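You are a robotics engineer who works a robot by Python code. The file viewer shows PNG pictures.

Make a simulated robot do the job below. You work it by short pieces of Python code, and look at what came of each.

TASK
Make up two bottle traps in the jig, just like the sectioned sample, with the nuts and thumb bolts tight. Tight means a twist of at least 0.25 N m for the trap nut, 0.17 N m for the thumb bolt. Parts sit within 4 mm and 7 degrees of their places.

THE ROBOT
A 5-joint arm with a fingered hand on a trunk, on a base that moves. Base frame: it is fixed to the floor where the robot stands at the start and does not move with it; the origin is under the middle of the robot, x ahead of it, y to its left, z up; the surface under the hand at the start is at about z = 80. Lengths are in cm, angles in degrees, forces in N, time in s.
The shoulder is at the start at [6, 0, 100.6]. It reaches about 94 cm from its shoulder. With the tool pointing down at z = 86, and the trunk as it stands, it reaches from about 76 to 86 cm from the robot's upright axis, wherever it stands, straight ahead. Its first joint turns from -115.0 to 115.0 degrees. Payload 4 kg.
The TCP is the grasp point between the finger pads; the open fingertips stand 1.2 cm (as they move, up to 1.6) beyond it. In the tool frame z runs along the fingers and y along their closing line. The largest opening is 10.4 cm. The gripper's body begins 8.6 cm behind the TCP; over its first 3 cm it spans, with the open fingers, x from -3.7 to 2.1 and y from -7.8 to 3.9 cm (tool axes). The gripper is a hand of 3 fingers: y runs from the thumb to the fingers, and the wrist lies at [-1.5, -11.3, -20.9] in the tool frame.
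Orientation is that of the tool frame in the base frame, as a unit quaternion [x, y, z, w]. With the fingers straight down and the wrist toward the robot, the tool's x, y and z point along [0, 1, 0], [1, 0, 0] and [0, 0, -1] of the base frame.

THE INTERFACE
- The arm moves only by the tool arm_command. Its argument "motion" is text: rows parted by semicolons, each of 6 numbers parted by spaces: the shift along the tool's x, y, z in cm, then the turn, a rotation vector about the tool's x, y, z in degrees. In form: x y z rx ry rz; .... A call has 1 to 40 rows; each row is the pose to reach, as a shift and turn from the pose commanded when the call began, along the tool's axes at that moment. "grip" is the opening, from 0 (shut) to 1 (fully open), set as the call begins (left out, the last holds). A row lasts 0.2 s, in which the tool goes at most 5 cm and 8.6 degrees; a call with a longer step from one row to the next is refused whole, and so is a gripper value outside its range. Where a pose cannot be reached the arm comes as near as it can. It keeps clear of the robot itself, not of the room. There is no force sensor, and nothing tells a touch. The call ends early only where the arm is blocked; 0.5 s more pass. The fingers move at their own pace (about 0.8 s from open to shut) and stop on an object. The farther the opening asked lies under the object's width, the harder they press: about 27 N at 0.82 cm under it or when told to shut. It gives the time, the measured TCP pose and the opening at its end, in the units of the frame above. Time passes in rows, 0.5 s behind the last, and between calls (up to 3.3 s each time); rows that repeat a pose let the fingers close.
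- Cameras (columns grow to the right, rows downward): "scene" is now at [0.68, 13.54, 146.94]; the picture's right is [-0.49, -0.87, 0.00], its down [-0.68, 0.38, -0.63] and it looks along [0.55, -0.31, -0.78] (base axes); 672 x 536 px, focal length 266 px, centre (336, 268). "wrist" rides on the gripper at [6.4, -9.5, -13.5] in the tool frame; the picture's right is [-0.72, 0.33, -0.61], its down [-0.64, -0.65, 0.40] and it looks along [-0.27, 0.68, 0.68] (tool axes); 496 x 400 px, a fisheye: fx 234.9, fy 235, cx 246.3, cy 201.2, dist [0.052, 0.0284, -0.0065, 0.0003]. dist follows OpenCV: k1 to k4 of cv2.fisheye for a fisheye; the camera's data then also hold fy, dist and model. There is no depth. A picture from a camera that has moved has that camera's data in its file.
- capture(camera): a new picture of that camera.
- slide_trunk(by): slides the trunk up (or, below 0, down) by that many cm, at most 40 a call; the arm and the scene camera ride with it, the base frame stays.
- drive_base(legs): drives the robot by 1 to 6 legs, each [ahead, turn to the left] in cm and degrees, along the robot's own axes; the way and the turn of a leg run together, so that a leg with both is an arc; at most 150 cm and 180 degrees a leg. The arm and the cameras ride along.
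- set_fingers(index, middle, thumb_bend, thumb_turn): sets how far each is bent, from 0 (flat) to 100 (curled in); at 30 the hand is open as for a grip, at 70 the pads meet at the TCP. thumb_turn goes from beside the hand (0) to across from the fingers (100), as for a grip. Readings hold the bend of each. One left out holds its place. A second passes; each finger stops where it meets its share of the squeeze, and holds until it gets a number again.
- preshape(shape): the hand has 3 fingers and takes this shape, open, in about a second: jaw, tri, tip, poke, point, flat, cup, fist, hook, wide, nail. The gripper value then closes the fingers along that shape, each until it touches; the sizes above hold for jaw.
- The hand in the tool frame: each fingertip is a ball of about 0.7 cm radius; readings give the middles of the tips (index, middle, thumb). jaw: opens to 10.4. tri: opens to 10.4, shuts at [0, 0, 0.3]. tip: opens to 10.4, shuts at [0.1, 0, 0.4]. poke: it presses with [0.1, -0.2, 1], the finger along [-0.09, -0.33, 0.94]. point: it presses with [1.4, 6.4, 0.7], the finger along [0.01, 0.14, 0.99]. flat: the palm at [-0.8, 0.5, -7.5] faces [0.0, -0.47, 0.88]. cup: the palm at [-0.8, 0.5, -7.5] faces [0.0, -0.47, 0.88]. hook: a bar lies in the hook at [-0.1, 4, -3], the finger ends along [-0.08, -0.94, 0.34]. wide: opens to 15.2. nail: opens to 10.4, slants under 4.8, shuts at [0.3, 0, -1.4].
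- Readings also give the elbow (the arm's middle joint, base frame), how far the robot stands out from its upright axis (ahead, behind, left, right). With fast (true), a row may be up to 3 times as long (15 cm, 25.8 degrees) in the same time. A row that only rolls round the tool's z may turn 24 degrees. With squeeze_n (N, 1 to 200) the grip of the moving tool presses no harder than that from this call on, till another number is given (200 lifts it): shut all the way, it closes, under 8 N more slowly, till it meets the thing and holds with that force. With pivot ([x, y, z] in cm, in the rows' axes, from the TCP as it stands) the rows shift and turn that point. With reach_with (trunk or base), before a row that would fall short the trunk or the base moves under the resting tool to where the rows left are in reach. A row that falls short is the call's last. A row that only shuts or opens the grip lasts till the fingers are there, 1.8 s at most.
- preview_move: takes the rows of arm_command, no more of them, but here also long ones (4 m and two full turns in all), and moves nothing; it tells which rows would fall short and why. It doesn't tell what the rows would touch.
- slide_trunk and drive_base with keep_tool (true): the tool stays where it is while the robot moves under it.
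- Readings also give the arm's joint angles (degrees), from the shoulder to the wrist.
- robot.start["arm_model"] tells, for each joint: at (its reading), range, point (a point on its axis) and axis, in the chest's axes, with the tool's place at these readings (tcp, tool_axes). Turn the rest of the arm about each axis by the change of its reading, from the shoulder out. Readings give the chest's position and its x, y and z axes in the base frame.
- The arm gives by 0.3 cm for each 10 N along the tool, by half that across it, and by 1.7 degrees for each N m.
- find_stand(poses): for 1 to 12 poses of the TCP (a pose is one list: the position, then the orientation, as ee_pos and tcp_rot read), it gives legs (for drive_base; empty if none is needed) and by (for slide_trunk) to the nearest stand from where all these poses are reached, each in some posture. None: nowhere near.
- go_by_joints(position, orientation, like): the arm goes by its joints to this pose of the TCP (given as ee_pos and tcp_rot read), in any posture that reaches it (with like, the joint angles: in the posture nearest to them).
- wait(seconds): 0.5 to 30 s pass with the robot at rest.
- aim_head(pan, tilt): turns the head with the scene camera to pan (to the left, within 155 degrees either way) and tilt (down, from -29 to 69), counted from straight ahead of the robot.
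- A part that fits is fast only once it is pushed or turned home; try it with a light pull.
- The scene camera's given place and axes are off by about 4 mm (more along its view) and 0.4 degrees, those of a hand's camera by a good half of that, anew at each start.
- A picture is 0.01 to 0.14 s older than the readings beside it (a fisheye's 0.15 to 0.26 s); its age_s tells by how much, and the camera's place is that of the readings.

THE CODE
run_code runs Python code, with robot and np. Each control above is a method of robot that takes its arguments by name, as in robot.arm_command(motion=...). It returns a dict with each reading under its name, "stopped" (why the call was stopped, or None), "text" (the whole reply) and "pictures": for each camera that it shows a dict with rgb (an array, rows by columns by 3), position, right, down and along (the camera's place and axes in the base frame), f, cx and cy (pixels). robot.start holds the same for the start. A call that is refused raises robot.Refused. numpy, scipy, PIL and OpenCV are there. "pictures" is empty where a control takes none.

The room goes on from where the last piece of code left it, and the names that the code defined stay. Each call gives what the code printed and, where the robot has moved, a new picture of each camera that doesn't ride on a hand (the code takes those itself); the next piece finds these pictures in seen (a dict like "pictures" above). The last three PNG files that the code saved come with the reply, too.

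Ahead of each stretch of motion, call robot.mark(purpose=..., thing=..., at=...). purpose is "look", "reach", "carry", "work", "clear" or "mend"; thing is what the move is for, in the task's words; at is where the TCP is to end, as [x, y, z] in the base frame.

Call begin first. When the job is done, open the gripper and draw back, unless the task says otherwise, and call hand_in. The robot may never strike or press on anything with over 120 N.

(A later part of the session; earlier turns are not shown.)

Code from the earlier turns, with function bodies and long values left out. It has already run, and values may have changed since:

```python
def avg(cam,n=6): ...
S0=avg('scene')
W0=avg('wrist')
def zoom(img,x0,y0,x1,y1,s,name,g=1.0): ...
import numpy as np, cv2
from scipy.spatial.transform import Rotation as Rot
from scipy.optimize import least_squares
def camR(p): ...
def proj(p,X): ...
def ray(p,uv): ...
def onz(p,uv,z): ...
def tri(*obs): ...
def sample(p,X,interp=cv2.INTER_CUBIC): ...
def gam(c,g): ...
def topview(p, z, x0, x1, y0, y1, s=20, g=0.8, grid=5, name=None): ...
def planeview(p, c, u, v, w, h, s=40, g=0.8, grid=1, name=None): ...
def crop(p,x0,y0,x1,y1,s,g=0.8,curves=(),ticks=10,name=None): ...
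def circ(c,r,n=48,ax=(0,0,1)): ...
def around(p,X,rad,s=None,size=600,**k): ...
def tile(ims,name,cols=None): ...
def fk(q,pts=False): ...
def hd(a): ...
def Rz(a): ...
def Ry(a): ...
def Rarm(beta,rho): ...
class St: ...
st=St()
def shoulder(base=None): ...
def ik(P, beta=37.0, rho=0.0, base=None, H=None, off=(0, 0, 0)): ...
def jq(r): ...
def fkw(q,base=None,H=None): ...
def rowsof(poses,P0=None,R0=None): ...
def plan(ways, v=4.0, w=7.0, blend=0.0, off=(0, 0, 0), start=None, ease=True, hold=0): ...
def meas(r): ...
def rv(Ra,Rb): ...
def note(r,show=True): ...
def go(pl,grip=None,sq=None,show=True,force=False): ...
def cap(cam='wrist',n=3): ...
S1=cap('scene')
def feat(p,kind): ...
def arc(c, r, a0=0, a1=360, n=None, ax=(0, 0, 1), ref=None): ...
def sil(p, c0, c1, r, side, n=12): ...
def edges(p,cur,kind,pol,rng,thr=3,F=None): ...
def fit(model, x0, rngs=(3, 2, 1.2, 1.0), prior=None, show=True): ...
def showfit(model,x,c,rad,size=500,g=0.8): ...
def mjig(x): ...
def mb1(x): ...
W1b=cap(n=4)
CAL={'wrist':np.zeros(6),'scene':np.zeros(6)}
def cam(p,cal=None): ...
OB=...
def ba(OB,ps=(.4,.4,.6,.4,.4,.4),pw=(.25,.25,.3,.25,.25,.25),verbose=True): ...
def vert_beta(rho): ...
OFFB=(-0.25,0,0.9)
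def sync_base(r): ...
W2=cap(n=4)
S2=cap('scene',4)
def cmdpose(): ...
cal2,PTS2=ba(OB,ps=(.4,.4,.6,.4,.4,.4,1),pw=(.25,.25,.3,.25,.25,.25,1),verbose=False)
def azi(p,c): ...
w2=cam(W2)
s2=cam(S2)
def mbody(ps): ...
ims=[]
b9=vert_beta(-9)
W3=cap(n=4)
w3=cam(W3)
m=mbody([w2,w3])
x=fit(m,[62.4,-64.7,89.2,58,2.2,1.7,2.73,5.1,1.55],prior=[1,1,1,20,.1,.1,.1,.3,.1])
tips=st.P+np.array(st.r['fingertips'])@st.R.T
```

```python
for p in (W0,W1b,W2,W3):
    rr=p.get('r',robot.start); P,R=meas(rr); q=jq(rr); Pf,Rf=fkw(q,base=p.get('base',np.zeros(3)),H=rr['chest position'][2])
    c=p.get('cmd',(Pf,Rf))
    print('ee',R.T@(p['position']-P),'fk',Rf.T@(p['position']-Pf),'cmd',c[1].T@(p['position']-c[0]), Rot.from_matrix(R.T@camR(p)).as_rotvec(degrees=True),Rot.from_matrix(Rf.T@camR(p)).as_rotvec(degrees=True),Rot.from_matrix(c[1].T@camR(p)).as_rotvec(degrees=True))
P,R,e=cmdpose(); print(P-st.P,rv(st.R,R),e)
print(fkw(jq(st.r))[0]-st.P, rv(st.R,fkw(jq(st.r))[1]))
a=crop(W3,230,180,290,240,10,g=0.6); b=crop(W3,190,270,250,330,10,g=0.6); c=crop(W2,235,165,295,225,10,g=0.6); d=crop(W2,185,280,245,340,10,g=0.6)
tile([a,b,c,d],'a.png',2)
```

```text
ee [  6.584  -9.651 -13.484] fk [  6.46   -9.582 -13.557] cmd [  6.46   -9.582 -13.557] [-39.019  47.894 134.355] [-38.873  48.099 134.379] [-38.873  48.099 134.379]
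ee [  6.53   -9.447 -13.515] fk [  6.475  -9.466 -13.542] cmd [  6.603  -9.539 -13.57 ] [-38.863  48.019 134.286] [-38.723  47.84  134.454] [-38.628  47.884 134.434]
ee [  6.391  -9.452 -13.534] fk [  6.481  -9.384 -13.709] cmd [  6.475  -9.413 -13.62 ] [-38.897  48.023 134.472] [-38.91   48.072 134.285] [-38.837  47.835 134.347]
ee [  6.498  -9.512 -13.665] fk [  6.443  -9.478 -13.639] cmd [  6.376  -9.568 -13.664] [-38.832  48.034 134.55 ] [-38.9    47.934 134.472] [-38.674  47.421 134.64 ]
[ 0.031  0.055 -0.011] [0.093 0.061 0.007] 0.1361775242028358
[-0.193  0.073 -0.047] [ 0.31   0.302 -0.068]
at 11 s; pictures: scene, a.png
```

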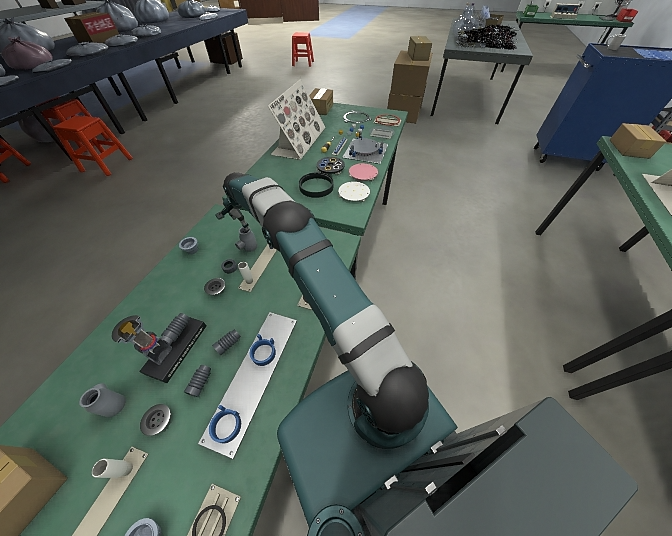

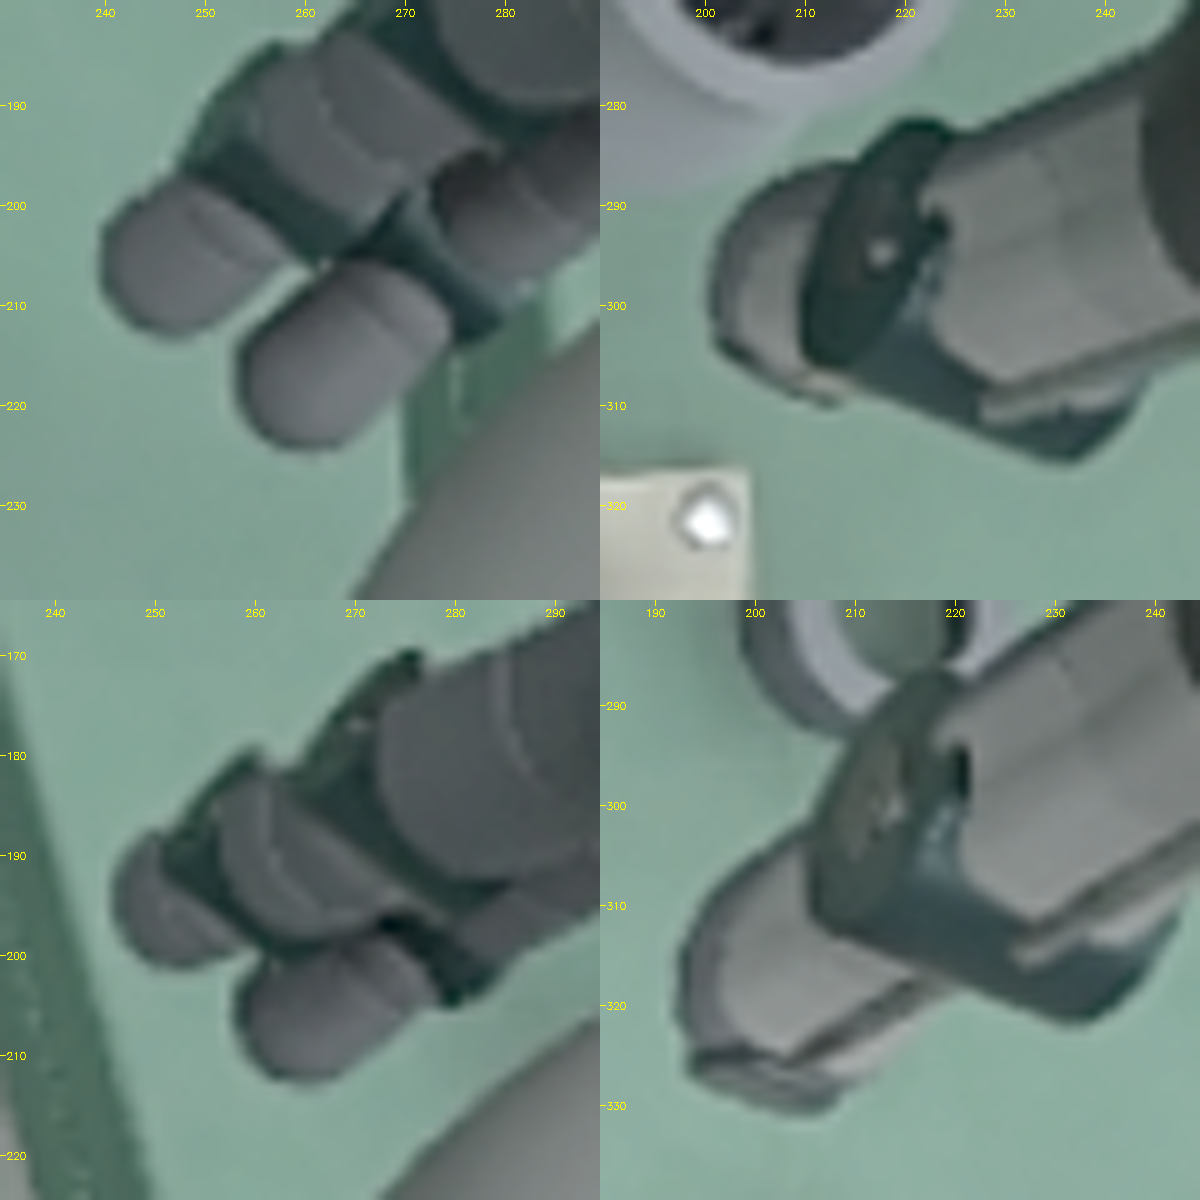

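```python
TREP_P=np.array([6.48,-9.5,-13.57]); TREP_R=Rot.from_rotvec([-38.88,47.99,134.41],degrees=True).as_matrix()
def toolof(p):
    raw=p.get('raw',p); R=camR(raw)@TREP_R.T; return np.asarray(raw['position'])-R@TREP_P,R
def centre(p,uv,z,r,kind='rgb',pol=0,a=(0,360),rngs=(2.5,1.5,1.0),show=False):
    q=cam(p); c=onz(q,uv,z)[0]; az=azi(q,c)
    m=lambda x:[(q,arc([x[0],x[1],z],x[2],az+a[0],az+a[1]),kind,pol)]
    x=fit(m,[c[0],c[1],r],rngs=rngs,prior=[1,1,.15],show=show)
    return tuple(proj(q,[x[0],x[1],z])[0]),x
SP={'b1':(89.3,2.15,'L',-1),'b2':(89.3,2.15,'L',-1),'pipe1':(89.5,1.35,'L',1),'pipe2':(89.5,1.35,'L',1),'str1':(81.6,3.4,'rgb',0),'str2':(81.6,3.4,'rgb',0),'cup2':(84.3,3.3,'L',-1),'blue2':(81.1,2.1,'L',1),'red2':(81.1,2.1,'L',1),'black2':(81,3.3,'L',1)}
OB['b2']+=[(W3,(207.3,256.3))]; OB['c3']+=[(W3,(200,321.5))]; OB['bolt2']+=[(W3,(202.5,341.5))]
for n in ('cup2','str2','pipe2','c1','c2'):
    uv=proj(w3,PTS2[n])[0]; print(n,uv)
    if n in SP and 15<uv[0]<480 and 15<uv[1]<385: OB[n]+=[(W3,tuple(uv))]
for n,(z,r,k,pol) in SP.items():
    new=[]
    for p,uv in OB[n]:
        u,x=centre(p,uv,z,r,k,pol); new.append((p,u)); print(n,np.round(np.array(u)-uv,1),x[2].round(2),end=' | ')
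    OB[n]=new; print()
TIPS=[(W3,[(247.3,205.5),(261,216.5),(210.5,297)]),(W2,[(252.5,194.5),(265,205.5),(202,319)])]
def ba(OB,ps=(.4,.4,.6,.4,.4,.4,.5),pw=(.25,.25,.3,.25,.25,.25,.5),verbose=True,vn=0.0):
    names=list(OB); X0=np.array([tri(*[(cam(p),uv) for p,uv in OB[n]])[0] for n in names]); ns=len(ps); nw=len(pw)
    views=[]
    for n in names:
        for p,uv in OB[n]:
            if not any(p is v for v in views): views.append(p)
    nv=6*len(views) if vn else 0
    def res(x):
        cal={'scene':x[:ns],'wrist':x[ns:ns+nw]}; V=x[ns+nw:ns+nw+nv].reshape(-1,6); X=x[ns+nw+nv:].reshape(-1,3); r=[]; cache={}
        for i,p in enumerate(views):
            cache[id(p)]=cam(p,{k:v+np.r_[V[i],np.zeros(len(v)-6)] for k,v in cal.items()} if vn else cal)
        for n,Xi in zip(names,X):
            for p,uv in OB[n]: r.append((proj(cache[id(p)],Xi)[0]-uv)/0.25)
        for p,uvs in TIPS:
            P,R=toolof(p); r.append(((proj(cam(p,cal),P+np.array(p['r']['fingertips'])@R.T)-uvs)/np.array([1,1,2])[:,None]).ravel())
        return np.r_[np.concatenate(r),x[:ns]/ps,x[ns:ns+nw]/pw,V.ravel()/(vn or 1)]
    s=least_squares(res,np.r_[CAL['scene'],CAL['wrist'],np.zeros(nv),X0.ravel()],loss='soft_l1'); x=s.x
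    sd=np.sqrt(np.diag(np.linalg.inv(s.jac.T@s.jac)))
    print('cost',s.cost);print('scene',x[:ns],sd[:ns]);print('wrist',x[ns:ns+nw],sd[ns:ns+nw]); r=res(x)*0.25; i=0
    for n,Xi in zip(names,x[ns+nw+nv:].reshape(-1,3)):
        k=2*len(OB[n]); 
        if verbose: print(n,Xi.round(2),r[i:i+k].round(1))
        i+=k
    print('tips',(r[i:i+6*len(TIPS)]*4).round(1))
    if vn: print(x[ns+nw:ns+nw+nv].reshape(-1,6).round(2))
    return {'scene':x[:ns],'wrist':x[ns:ns+nw]},dict(zip(names,x[ns+nw+nv:].reshape(-1,3)))
cal,PTS=ba(OB)
cal2,PTS2=ba(OB,vn=0.08,verbose=False)
```

```text
cup2 [136.494  87.668]
str2 [-38.227 209.717]
pipe2 [-11.258 356.004]
c1 [-20.887 305.553]
c2 [-26.251 352.216]
b1 [ 0.1 -0. ] 2.26 | b1 [ 0.1 -0.1] 2.21 | b1 [ 0.2 -0.1] 2.19 | b1 [-0.4 -0.5] 2.18 | 
b2 [ 0.1 -0. ] 2.36 | b2 [0.1 3.7] 2.78 | b2 [ 0.4 -0.3] 2.21 | b2 [ 0.  -0.1] 2.28 | b2 [0.9 0.3] 2.19 | 
pipe1 [-0.2  0.3] 1.25 | pipe1 [0.2 0.5] 1.34 | pipe1 [-0.1  0.4] 1.26 | pipe1 [ 0.3 -0.1] 1.33 | 
pipe2 [0.1 0.2] 1.34 | pipe2 [-0.1  0. ] 1.21 | pipe2 [0.  0.3] 1.19 | 
str1 [ 0.1 -0.1] 3.64 | str1 [ 0.5 -0.6] 3.63 | str1 [ 1.3 -0.4] 3.59 | str1 [-0.3 -0.3] 3.65 | str1 [-0.4 -0.2] 3.62 | 
str2 [0.8 0.3] 3.66 | str2 [-0.3 -0.4] 3.6 | str2 [ 0.1 -0.7] 3.63 | str2 [-0.  -0.3] 3.68 | 
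cup2 [ 0.6 -0.1] 3.48 | cup2 [-0.7 -1.4] 3.41 | cup2 [ 0.8 -0.2] 3.43 | cup2 [-0.1 -0.2] 3.41 | cup2 [2.  1.3] 3.4 | 
blue2 [-0.5  0.5] 2.23 | blue2 [-0.1  0.2] 2.23 | blue2 [-1.  -0.3] 2.06 | blue2 [-0.1  0. ] 2.18 | 
red2 [-0.1  0.5] 2.24 | red2 [-0.   0.2] 2.21 | red2 [ 0.3 -0.1] 2.23 | 
black2 [0.4 0. ] 3.55 | black2 [-0.3  0.1] 3.44 | black2 [-0.1  0.1] 3.44 | 
cost 124.05015906908568
scene [ 0.121  0.074 -0.629 -0.006 -0.167  0.013 -0.235] [0.121 0.191 0.223 0.108 0.071 0.053 0.254]
wrist [ 0.095 -0.106 -0.407 -0.301  0.029  0.124 -0.054] [0.053 0.055 0.182 0.071 0.067 0.044 0.236]
jsA [49.25  1.23 80.57] [ 0.   0.5 -0.2 -0.4  0.1 -0.   0.1  0.2  0.2 -0.2]
jsB [ 43.84 -35.53  80.82] [ 0.1  0.2  0.2  0.1 -0.3 -0.3  0.3  0. ]
jcA [50.27  2.01 80.34] [-0.  -0.2  0.3  0.1 -0.3  0.6  0.7  0.2]
bs1 [66.13  6.   80.01] [ 0.1  0.8 -0.2  0.   0.3  0.1 -0.3  0.  -0.4 -0.1]
bs2 [62.34  6.54 79.98] [-0.1  0.8  0.  -0.   0.7  0.4 -0.1  0.1 -0.3  0.2]
bs3 [65.87 30.3  80.03] [-0.3  0.   0.   0.2 -0.2 -0.3]
b1 [77.25 -2.26 89.26] [-0.2  0.2  0.2 -0.1 -0.2  0.1 -0.  -0.2]
str1 [63.42 -1.07 81.48] [-0.1  0.2  0.1 -0.3 -0.2 -0.  -0.1  0.   0.2 -0.2]
pipe1 [64.7   9.65 89.44] [-0.2  0.1  0.1  0.1 -0.3  0.1 -0.1 -0.1]
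boxT [77.68 13.73 89.34] [-0.7 -0.   0.   0.4 -0.4 -0.1]
boxB [78.1  13.62 79.59] [-0.5  0.1  0.3  0.4 -0.2  0.1 -0.6 -0.5]
b2 [ 62.32 -64.66  89.46] [-0.1  0.2  0.4 -2.4 -0.2  0.3  0.3  0.   0.1 -0. ]
cup2 [ 85.19 -59.13  84.16] [-0.2  0.1  0.1 -0.1  0.1  0.   0.2 -0.1 -0.1 -0.1]
str2 [ 67.09 -42.94  81.59] [-0.2 -0.1  0.1 -0.   0.   0.   0.2 -0. ]
black2 [ 31.81 -45.2   81.26] [-0.1  0.  -0.2 -0.1  0.3 -0.1]
blue2 [ 30.63 -53.15  81.23] [-0.2 -0.2 -0.4 -0.1  0.2  0.2  0.2 -0.1]
red2 [ 29.35 -61.54  81.13] [ 0.1  0.   0.1  0.1 -0.1 -0.1]
sb [ 68.54 -16.28 102.42] [ 0.1 -0.1 -0.1  0. ]
jcB [ 44.58 -36.64  80.71] [-0.2 -0.3  0.3 -0.1  0.   0.8]
pipe2 [ 56.24 -48.    89.55] [-0.  -0.   0.4 -0.1 -0.2  0. ]
c1 [ 58.78 -44.87  79.88] [-0.1 -0.1  0.4  0. ]
c2 [ 54.75 -44.34  80.36] [-0.1 -0.1  0.6 -0. ]
c3 [ 54.07 -72.18  73.92] [ 1.  -8.  -0.   2.5 -0.1  0.1]
bolt2 [ 53.71 -65.8   84.41] [ 0.6  0.  -0.1 -0.4  0.2 -0.1 -0.5 -0. ]
r1 [ 35.58 -41.51  80.22] [-0.2 -0.1  1.1 -0.2  0.   0.1]
r2 [ 32.17 -65.23  80.12] [-0.2 -0.   0.7 -0.4 -0.  -0. ]
r3 [ 25.85 -64.38  80.17] [-0.1 -0.   0.1 -0. ]
tips [-0.4  0.5 -0.3  2.   0.7 -0.   0.9 -0.   0.2  0.1  1.3 -1.5]
cost 94.12841795134344
scene [ 0.233 -0.112 -0.442 -0.133 -0.163  0.055 -0.387] [0.188 0.225 0.282 0.137 0.125 0.114 0.289]
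wrist [ 0.104 -0.12  -0.152 -0.458  0.055  0.174  0.044] [0.063 0.069 0.199 0.144 0.124 0.12  0.284]
tips [-0.6  0.1 -0.3  1.7  0.3  0.5  0.8 -0.6  0.3 -0.4  0.9 -0.7]
[[ 0.02  0.04 -0.04 -0.04 -0.01 -0.03]
 [-0.02 -0.05 -0.06  0.02 -0.02 -0.01]
 [ 0.01  0.05  0.04 -0.02 -0.   -0.14]
 [-0.01  0.01  0.01  0.02 -0.02 -0.  ]
 [ 0.   -0.06  0.02  0.01  0.03  0.03]
 [-0.03 -0.03  0.01  0.02  0.03  0.05]
 [-0.    0.02 -0.02 -0.04 -0.02  0.09]]
at 11 s; pictures: none, as the robot has not moved
```

```python
OB['c3']=OB['c3'][:2]; OB['b2']=[o for o in OB['b2'] if o[0] is not W1b]
cal,PTS=ba(OB,vn=0.04,verbose=False); CAL.update(cal)
for n in PTS: print(n,PTS[n].round(2),end='; ')
w2=cam(W2); w3=cam(W3)
m=mbody([w3])
x=fit(m,[62.3,-64.6,89.35,59,2.18,1.72,2.74,5.0,1.56],prior=[1,1,.01,20,.1,.1,.1,.3,.1])
m=mbody([w2,w3])
x2=fit(m,[62.3,-64.6,89.35,59,2.18,1.72,2.74,5.0,1.56],prior=[1,1,1,20,.1,.1,.1,.3,.1])
Pt,Rt=toolof(W3); print('sag',Pt-st.P,rv(st.R,Rt))
```

```text
cost 45.997306429194715
scene [ 0.241 -0.08  -0.529 -0.112 -0.183  0.067 -0.388] [0.152 0.203 0.252 0.12  0.099 0.08  0.263]
wrist [ 0.094 -0.118 -0.223 -0.427  0.068  0.158 -0.168] [0.057 0.059 0.203 0.101 0.096 0.079 0.266]
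tips [-0.5  0.2 -0.3  1.7  0.5  0.3  0.8 -0.5  0.2 -0.3  1.1 -1. ]
[[-0.    0.03 -0.01 -0.04 -0.01 -0.01]
 [-0.01 -0.03 -0.03  0.01 -0.02  0.01]
 [ 0.01  0.05  0.02 -0.01  0.02 -0.05]
 [-0.01 -0.    0.    0.01 -0.02 -0.  ]
 [ 0.01 -0.03  0.01  0.02  0.05  0.02]
 [-0.01 -0.01  0.   -0.01  0.    0.02]
 [-0.01 -0.   -0.    0.   -0.01  0.  ]]
jsA [49.28  1.13 80.51]; jsB [ 43.84 -35.61  80.71]; jcA [50.3   1.91 80.33]; bs1 [66.14  5.88 80.  ]; bs2 [62.37  6.44 79.94]; bs3 [66.01 30.29 79.71]; b1 [77.24 -2.39 89.21]; str1 [63.43 -1.17 81.42]; pipe1 [64.77  9.53 89.3 ]; boxT [77.83 13.61 89.12]; boxB [78.13 13.49 79.5 ]; b2 [ 62.34 -64.8   89.33]; cup2 [ 85.08 -59.24  84.14]; str2 [ 67.05 -43.07  81.55]; black2 [ 31.76 -45.37  81.06]; blue2 [ 30.57 -53.25  81.12]; red2 [ 29.3  -61.58  81.05]; sb [ 68.44 -16.36 102.38]; jcB [ 44.58 -36.72  80.62]; pipe2 [ 56.23 -48.11  89.49]; c1 [ 58.75 -44.98  79.88]; c2 [ 54.74 -44.44  80.35]; c3 [ 51.47 -68.08  80.19]; bolt2 [ 53.68 -65.97  84.21]; r1 [ 35.59 -41.57  80.15]; r2 [ 32.12 -65.29  80.03]; r3 [ 25.8  -64.41  80.09]; fit [ 62.326 -64.772  89.35   58.443   2.201   1.76    2.804   5.135   1.61 ] sd [0.004 0.005 0.005 0.399 0.003 0.005 0.01  0.075 0.006] n 113 med 0.1 per curve [(25, 26), (23, 23), (20, 20), (12, 12), (12, 12), (12, 12)]
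fit [ 62.333 -64.792  89.335  59.533   2.205   1.759   2.82    4.949   1.599] sd [0.007 0.018 0.026 0.325 0.005 0.007 0.012 0.052 0.006] n 217 med 0.14 per curve [(26, 26), (23, 23), (20, 20), (12, 12), (11, 12), (12, 12), (25, 26), (23, 23), (20, 20), (12, 12), (12, 12), (12, 12)]
sag [-0.213  0.036  0.021] [ 0.328  0.328 -0.13 ]
at 11 s; pictures: none, as the robot has not moved
```

```python
OFFB=(-0.2,0,0.5)
T=np.array([62.33,-64.78,88.5])-[-0.2,0.04,0]
go(plan([(T[0],T[1],T[2],b9+0.4,-9)],v=2,off=OFFB))
r=go(plan([(T[0],T[1],T[2],b9+0.4,-9)],off=OFFB),grip=0,sq=15); print(r['fingertips'])
W4=cap(n=4); w4=cam(W4)
crop(w4,120,120,380,360,4,name='b.png')
```

```text
t 12.6 stopped None ee [62.7, -64.49, 88.92] err [ 0.02  0.13 -0.06] rot err [0.2 0.3 0.1] w 7.36 bend [42.0, 42.0, 42.0, 99.0] q [-5.3 67.1 49.3 26.1 -9.1] H 112.63
t 14.5 stopped None ee [62.7, -64.48, 88.91] err [ 0.02  0.14 -0.07] rot err [0.1 0.2 0.1] w 3.6 bend [57.0, 58.0, 54.0, 100.0] q [-5.3 67.1 49.4 26.1 -9.1] H 112.63
[[0.61, 2.28, 0.41], [-1.12, 2.33, 0.36], [0.06, -2.99, 0.29]]
at 15 s; pictures: scene, b.png
```

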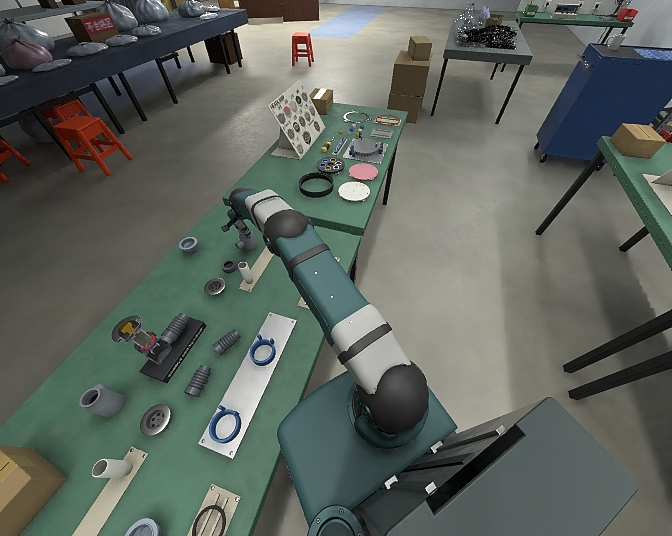

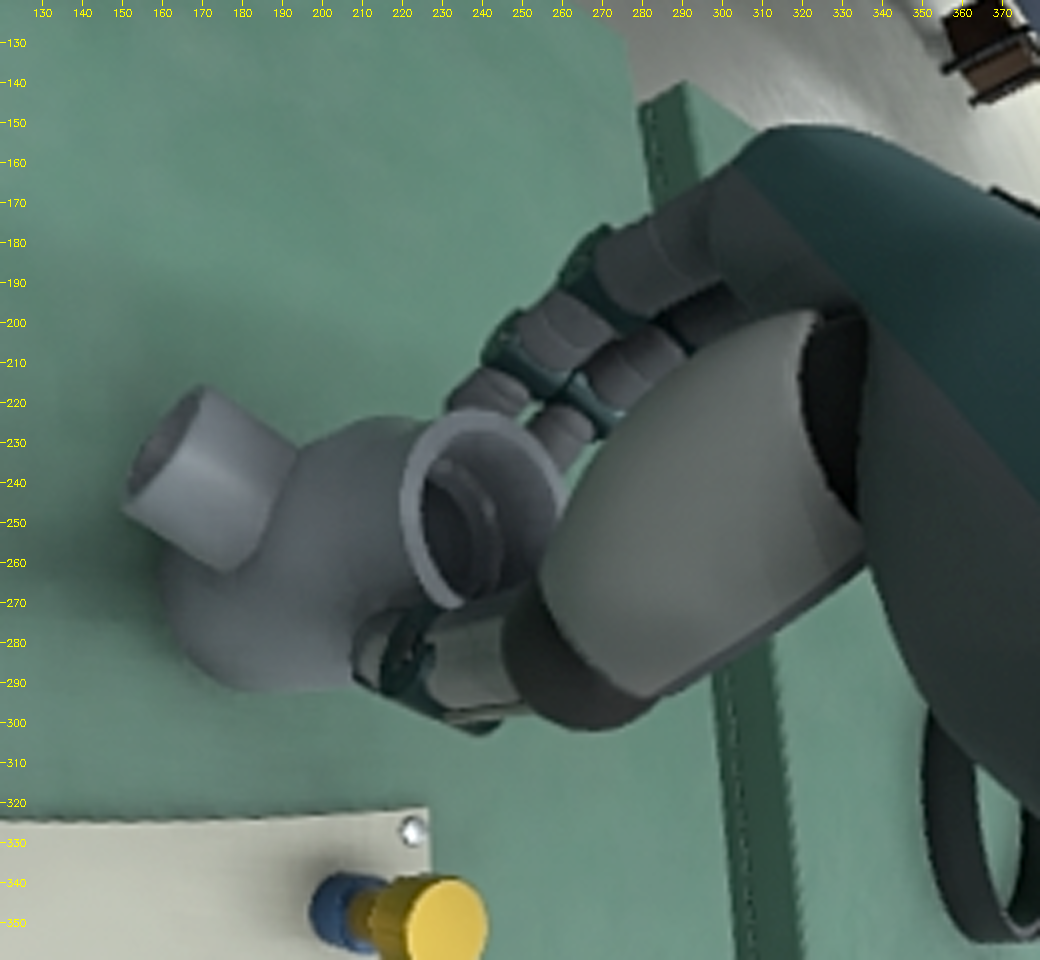

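```python
lib7=r'''
def hand_mask(p,dil=3):
    # rough outline of thumb and palm in the wrist picture for the present fingertips
    m=np.zeros(p['rgb'].shape[:2],np.uint8)
    cv2.fillPoly(m,[np.array([(245,275),(254,262),(258,245),(270,225),(290,207),(300,160),(320,148),(496,180),(496,400),(400,400),(390,320),(335,262),(300,285),(275,304),(255,302),(245,298)])],1)
    P,R=toolof(p); tips=P+np.array(p['r']['fingertips'])@R.T; uv=proj(p,tips)
    t=uv[2]; cv2.fillPoly(m,[cv2.convexHull(np.array([t+(-12,-8),t+(-12,12),t+(2,-14),t+(20,20),(250,268),(250,302)]).astype(np.int32))],1)
    return cv2.dilate(m,np.ones((2*dil+1,2*dil+1),np.uint8))>0
def axof(a,b): return Rot.from_rotvec([a,b,0],degrees=True).as_matrix()
def mbody6(ps):
    def m(x):
        c=np.array(x[:3]); o=[]; Rb=axof(x[4],x[5]); v=Rb[:,2]; h=Rb@hd(x[3]); a=c-v*5.05
        for p in ps:
            az=azi(p,c)
            o.append((p,arc(c,2.2,0,360,ax=v),'L',-1))
            o.append((p,arc(c,1.76,0,360,ax=v),'L',1))
            for s in (1,-1): o.append((p,sil(p,c-v*8.3,c-v*3,2.8,s),'rgb',0))
            o.append((p,arc(c-v*9.1,2.72,az+110,az+250,ax=v),'rgb',0))
            for s in (1,-1): o.append((p,sil(p,a+h*3.2,a+h*4.8,1.6,s),'rgb',0))
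        return o
    return m
def intool(p,X):
    P,R=toolof(p); return R.T@(np.asarray(X)-P)
'''
open('lib7.py','w').write(lib7); exec(lib7)
w4['mask']=hand_mask(w4)
m=mbody6([w4]); x=fit(m,[62.33,-64.78,89.35,59,0,0],prior=[1,1,1,20,5,5])
tile(showfit(m,x,[62.5,-64.7,85],7,size=800),'a.png')
Pt,Rt=toolof(W4); Rb=axof(x[4],x[5])
G=dict(c=intool(W4,x[:3]),v=Rt.T@Rb[:,2],h=Rt.T@Rb@hd(x[3])); print(G,Pt-st.P)
def upright(G,rho0,beta0,P,off,w=None,base=None):
    # beta, rho that make the held axis upright at place P
    def f(y):
        k=ik(P,y[0],y[1],off=off,base=base); return (k['R']@G['v'])[:2]
    s=least_squares(f,[beta0,rho0]); return s.x
y=upright(G,171,-37,[41.7,-22.6,95],G['c']); k=ik([41.7,-22.6,95],*y,off=G['c']); o=k['R']@G['h']; print(y,np.degrees(np.arctan2(o[1],o[0])),k['q'])
```

```text
fit [ 62.175 -64.495  89.483  58.413  -0.682   0.183] sd [0.013 0.027 0.031 0.157 0.136 0.125] n 117 med 0.17 per curve [(26, 60), (30, 60), (5, 12), (7, 12), (20, 23), (11, 12), (12, 12)]
{'c': array([-0.346, -0.278, -0.508]), 'v': array([-0.084, -0.006, -0.996]), 'h': array([ 0.989, -0.118, -0.083])} [-0.105  0.189 -0.034]
[-36.947 171.936] -96.5973151021351 [-31.215  31.481 107.094  78.373 171.936]
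at 15 s; pictures: a.png
```

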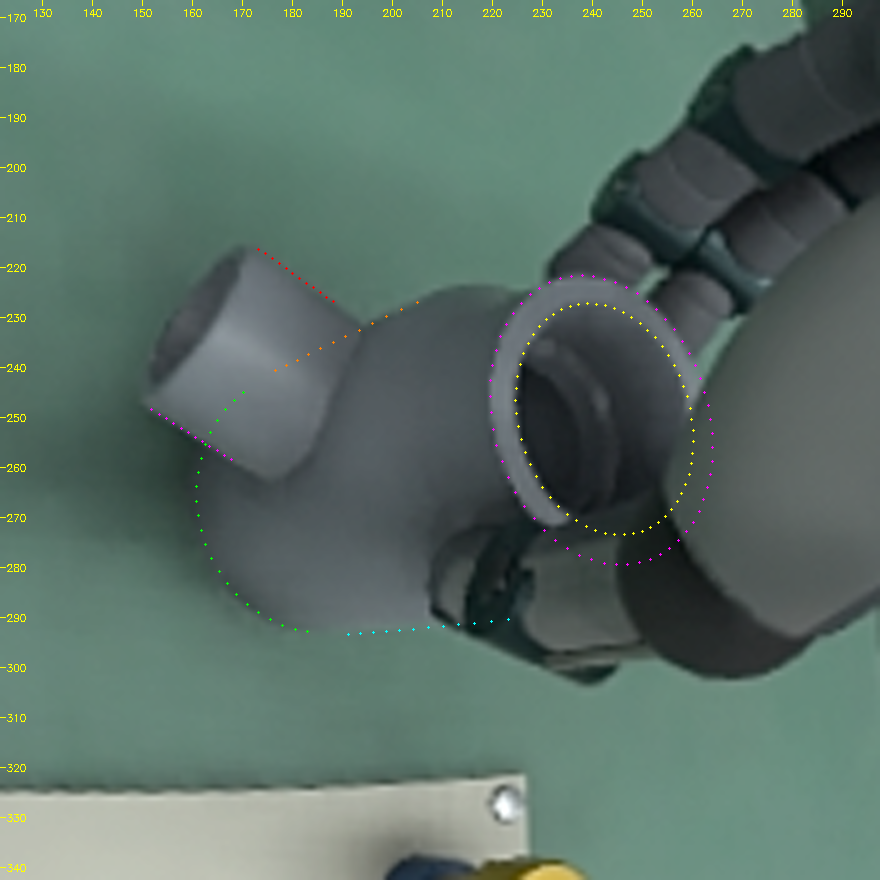

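```python
def mjig(ps):
    def m(x):
        o=[]
        for p in ps:
            for c in (x[0:2],x[2:4]):
                az=azi(p,c)
                o.append((p,arc([c[0],c[1],x[4]],x[5],az-70,az+70),'L',1))
                o.append((p,arc([c[0],c[1],x[6]],x[7],az-60,az+60),'L',-1))
                o.append((p,arc([c[0],c[1],x[4]],x[8],az+130,az+230),'L',-1))
                o.append((p,arc([c[0],c[1],x[6]],x[5],az+130,az+230),'L',1))
        return o
    return m
xj=fit(mjig([cam(W0),cam(S0),cam(S2)]),[44.5,-2.7,41.7,-22.6,83.2,3.55,80.7,2.9,3.0])
J1c=xj[:2].copy(); J2c=xj[2:4].copy()
robot.mark(purpose='carry',thing='trap body',at=[J2c[0],J2c[1],89.3])
c0=st.P+st.R@G['c']
ways=[(c0[0],c0[1],101,st.beta,-9,3)]
for s in np.linspace(0,1,13)[1:]:
    p0=np.array([c0[0]-3,c0[1]+2,103.5]); p1=np.array([44,-50,106]); p2=np.array([J2c[0],J2c[1],98.5])
    P=p0*(1-s)**2+2*s*(1-s)*p1+p2*s*s; u=np.clip((s-0.08)/0.92,0,1); rho=-9+179.8*u
    ways.append((*P,37*np.cos(np.radians(rho+9)),rho,4.5))
ways.append((J2c[0],J2c[1],96.5,-37,170.8,2))
pl=plan(ways,off=G['c'],blend=2,w=8)
for k in pl: print(k['P'].round(1),k['q'].round(0),k['ok'],(k['P']+k['R']@(G['c']-9.3*G['v'])).round(1))
print(robot.preview_move(motion=rowsof([(k['P'],k['R']) for k in pl]))['text'])
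```

```text
fit [ 44.52   -2.855  41.629 -22.676  83.137   3.642  80.894   2.775   2.909] sd [0.014 0.008 0.013 0.016 0.051 0.013 0.038 0.017 0.012] n 409 med 0.17 per curve [(23, 23), (20, 20), (14, 16), (16, 16), (19, 23), (20, 20), (16, 16), (16, 16), (14, 23), (20, 20), (12, 16), (16, 16), (16, 23), (20, 20), (7, 16), (16, 16), (21, 23), (18, 20), (16, 16), (16, 16), (21, 23), (20, 20), (16, 16), (16, 16)]
[ 62.7 -64.6  89.7] [-5. 67. 49. 26. -9.] True [ 62.3 -64.8  81. ]
[ 62.7 -64.6  92. ] [-5. 65. 49. 28. -9.] True [ 62.3 -64.8  83.2]
[ 62.7 -64.6  95. ] [-5. 62. 49. 31. -9.] True [ 62.3 -64.8  86.2]
[ 62.7 -64.6  98. ] [-5. 60. 48. 34. -9.] True [ 62.3 -64.8  89.2]
[ 61.6 -63.8 101. ] [-5. 55. 53. 35. -9.] True [ 61.2 -64.   92.2]
[ 58.3 -61.2 102.7] [-5. 45. 67. 30. -8.] True [ 57.9 -61.3  94. ]
[ 56.3 -59.4 103.4] [-4. 40. 75. 28. -1.] True [ 56.3 -58.9  94.7]
[ 55.2 -58.2 103.5] [-4. 37. 79. 28.  6.] True [ 55.7 -57.2  94.8]
[ 54.3 -57.1 103.6] [-3. 35. 83. 28. 14.] True [ 55.2 -55.5  95. ]
[ 53.3 -55.9 103.6] [-3. 34. 85. 30. 21.] True [ 54.7 -53.8  95.2]
[ 52.4 -54.7 103.6] [-3. 32. 87. 32. 29.] True [ 54.2 -52.2  95.4]
[ 51.5 -53.4 103.6] [-3. 31. 89. 35. 36.] True [ 53.7 -50.5  95.6]
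[ 50.7 -52.1 103.6] [-3. 30. 90. 38. 43.] True [ 53.2 -48.9  95.8]
[ 49.9 -50.8 103.5] [-3. 29. 91. 41. 50.] True [ 52.7 -47.3  96. ]
[ 49.2 -49.5 103.3] [-3. 28. 92. 45. 58.] True [ 52.3 -45.7  96. ]
[ 48.5 -48.1 103.2] [-4. 28. 92. 50. 65.] True [ 51.8 -44.2  96.1]
[ 47.7 -46.7 103. ] [-4. 28. 93. 54. 72.] True [ 51.2 -42.7  96. ]
[ 47.1 -45.2 102.8] [-5. 28. 93. 58. 79.] True [ 50.7 -41.2  95.9]
[ 46.4 -43.7 102.5] [-6. 28. 93. 63. 86.] True [ 50.1 -39.6  95.7]
[ 45.8 -42.1 102.2] [-7. 28. 94. 67. 94.] True [ 49.4 -38.1  95.3]
[ 45.1 -40.4 101.9] [ -8.  28.  94.  71. 101.] True [ 48.7 -36.5  94.9]
[ 44.5 -38.5 101.6] [ -9.  28.  95.  75. 109.] True [ 47.9 -34.8  94.3]
[ 43.9 -36.5 101.2] [-11.  28.  95.  78. 118.] True [ 47.  -33.1  93.7]
[ 43.3 -34.4 100.7] [-14.  29.  97.  81. 127.] True [ 46.  -31.3  93. ]
[ 42.8 -32.1 100.2] [-16.  29.  98.  83. 136.] True [ 44.9 -29.3  92.1]
[ 42.3 -29.5  99.6] [-20.  28. 100.  84. 146.] True [ 43.8 -27.3  91.2]
[ 41.8 -26.6  98.9] [-24.  28. 103.  84. 157.] True [ 42.8 -25.2  90.3]
[ 41.4 -23.5  98. ] [-30.  28. 106.  83. 168.] True [ 41.8 -23.   89.2]
[ 41.3 -22.9  96.5] [-31.  29. 107.  81. 171.] True [ 41.7 -22.6  87.7]
[ 41.3 -22.9  96. ] [-31.  30. 107.  80. 171.] True [ 41.7 -22.6  87.2]
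every row is in reach
fingertips at the last pose, as now bent (base frame): [[38.9, -22.9, 95.5], [39.3, -21.3, 95.7], [44.2, -23.5, 95.7]]
at 15 s; pictures: scene
```

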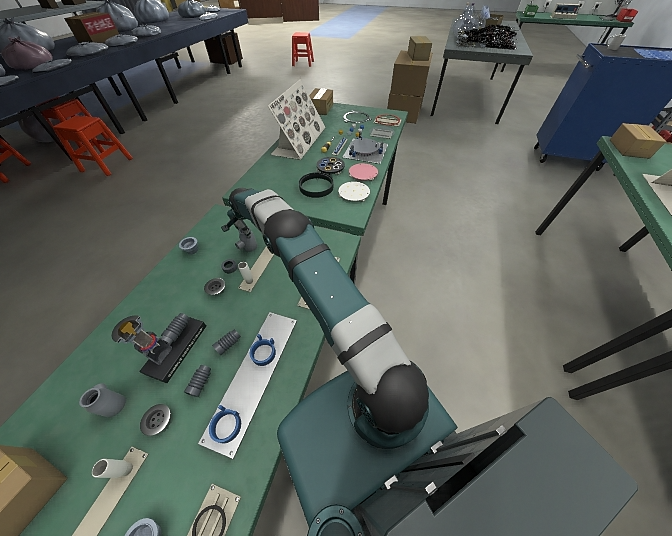

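```python
r=go(pl); print(r['fingertips'])
W5=cap(n=4); w5=cam(W5); w5['mask']=hand_mask(w5); S5=cap('scene',4); s5=cam(S5)
Pt,Rt=toolof(W5); print('sag',Pt-st.P,rv(st.R,Rt))
c=Pt+Rt@G['c']; v=Rt@G['v']; h=Rt@G['h']; print(c,v,np.degrees(np.arctan2(h[1],h[0])))
crop(w5,0,0,496,400,2,ticks=20,name='a.png')
crop(w5,90,180,290,340,5,name='b.png',curves=[circ(c,2.2,ax=v),circ(c-9.1*v,2.72,ax=v),circ([*J2c,83.14],3.64),circ([*J2c,83.14],2.9),circ([*J2c,80.9],2.8)])
around(s5,[*J2c,88],14,size=800,name='c.png',curves=[circ(c,2.2,ax=v),circ(c-9.1*v,2.72,ax=v),circ([*J2c,83.14],3.64)])
```

```text
t 21.0 stopped None ee [41.5, -22.86, 96.04] err [0.2  0.04 0.08] rot err [ 0.   0.4 -0.1] w 3.38 bend [58.0, 59.0, 55.0, 100.0] q [-31.   30.  106.6  80.7 171. ] H 112.63
[[0.61, 2.28, 0.41], [-1.14, 2.25, 0.45], [0.09, -2.83, 0.28]]
sag [ 0.006  0.1   -0.031] [ 0.085  0.349 -0.028]
[ 41.638 -22.576  96.467] [ 0.003 -0.013  1.   ] -95.98459844744656
at 21 s; pictures: scene, a.png, b.png, c.png
```

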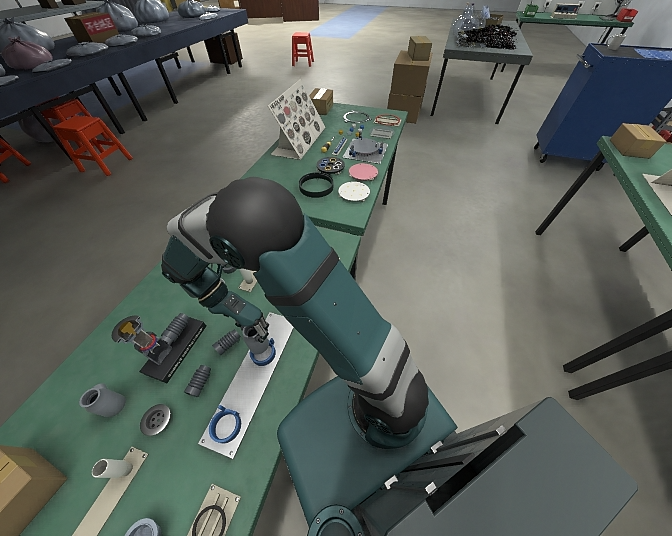

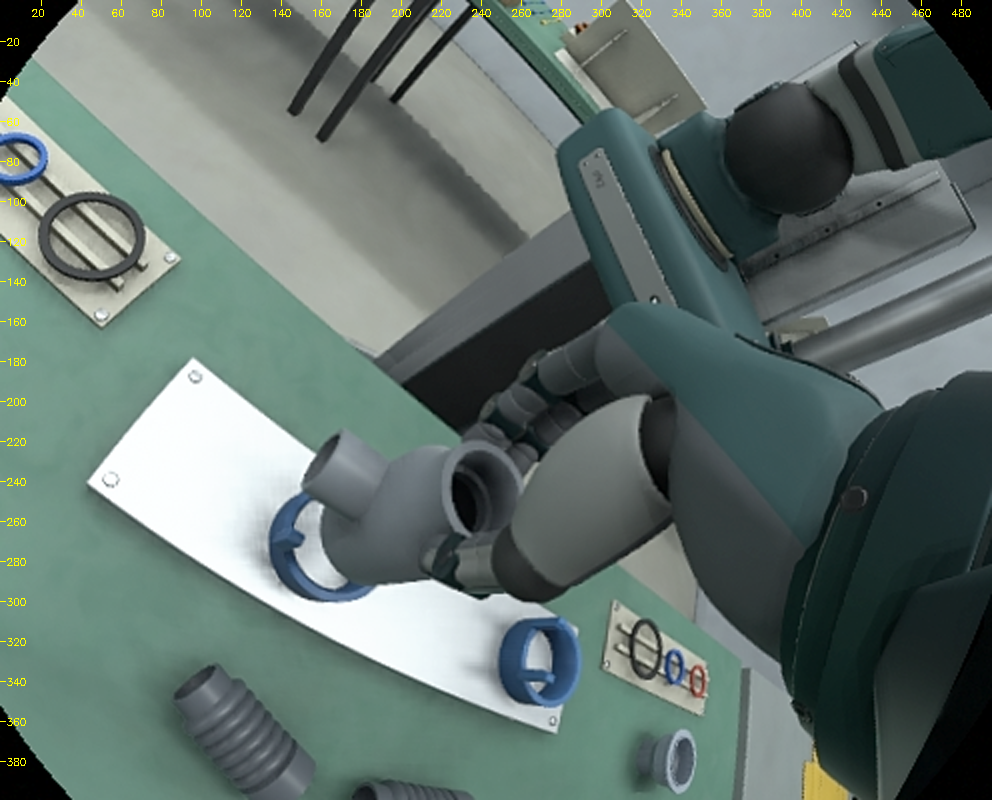

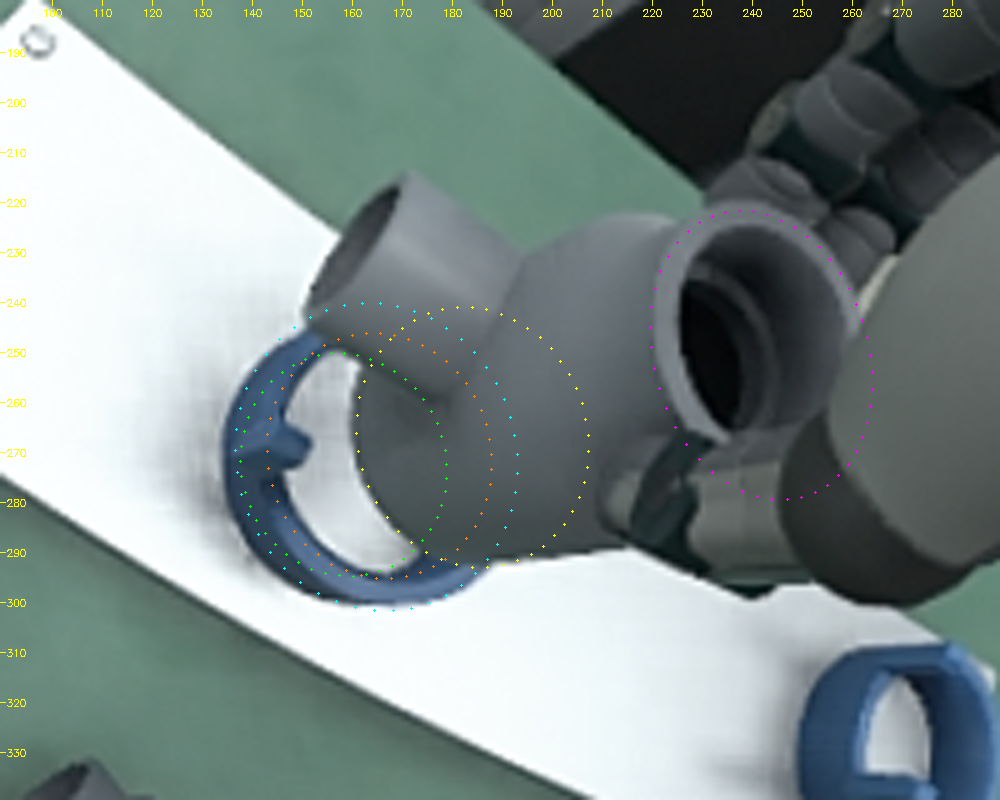

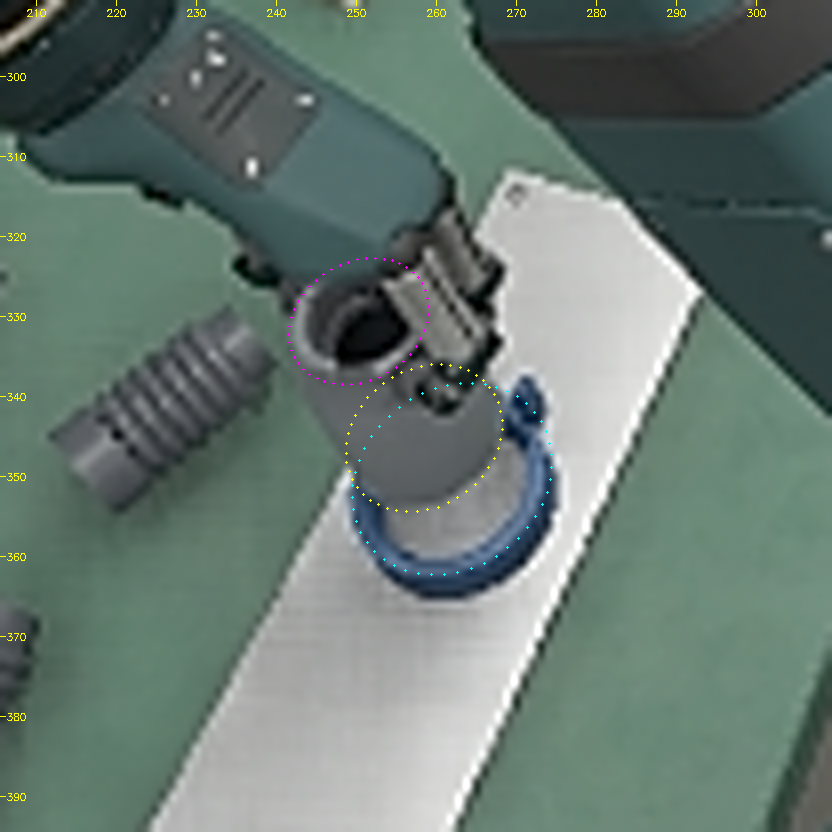

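```python
def blob(p,uv,rad=3.2):
    # centre of a screw head: fit its round outline
    q=cam(p); X=onz(q,uv,80.4)[0]
    x=fit(lambda x:[(q,arc([x[0],x[1],80.4],x[2],n=24),'rgb',0)],[X[0],X[1],0.42],rngs=(1.2,0.8),prior=[.3,.3,.05],show=False)
    return tuple(proj(q,[x[0],x[1],80.4])[0])
tile([crop(W5,35,110,115,250,6),crop(W5,240,295,360,400,7)],'a.png')
for n in ('jsA','jsB','jcA','jcB','r1','black2','blue2'): print(n,proj(w5,PTS[n]))
```

```text
jsA [[273.285 361.388]]
jsB [[ 51.321 239.713]]
jcA [[274.597 367.464]]
jcB [[ 38.832 240.805]]
r1 [[ 47.065 156.868]]
black2 [[ 42.502 115.893]]
blue2 [[ 3.974 78.221]]
at 21 s; pictures: a.png
```

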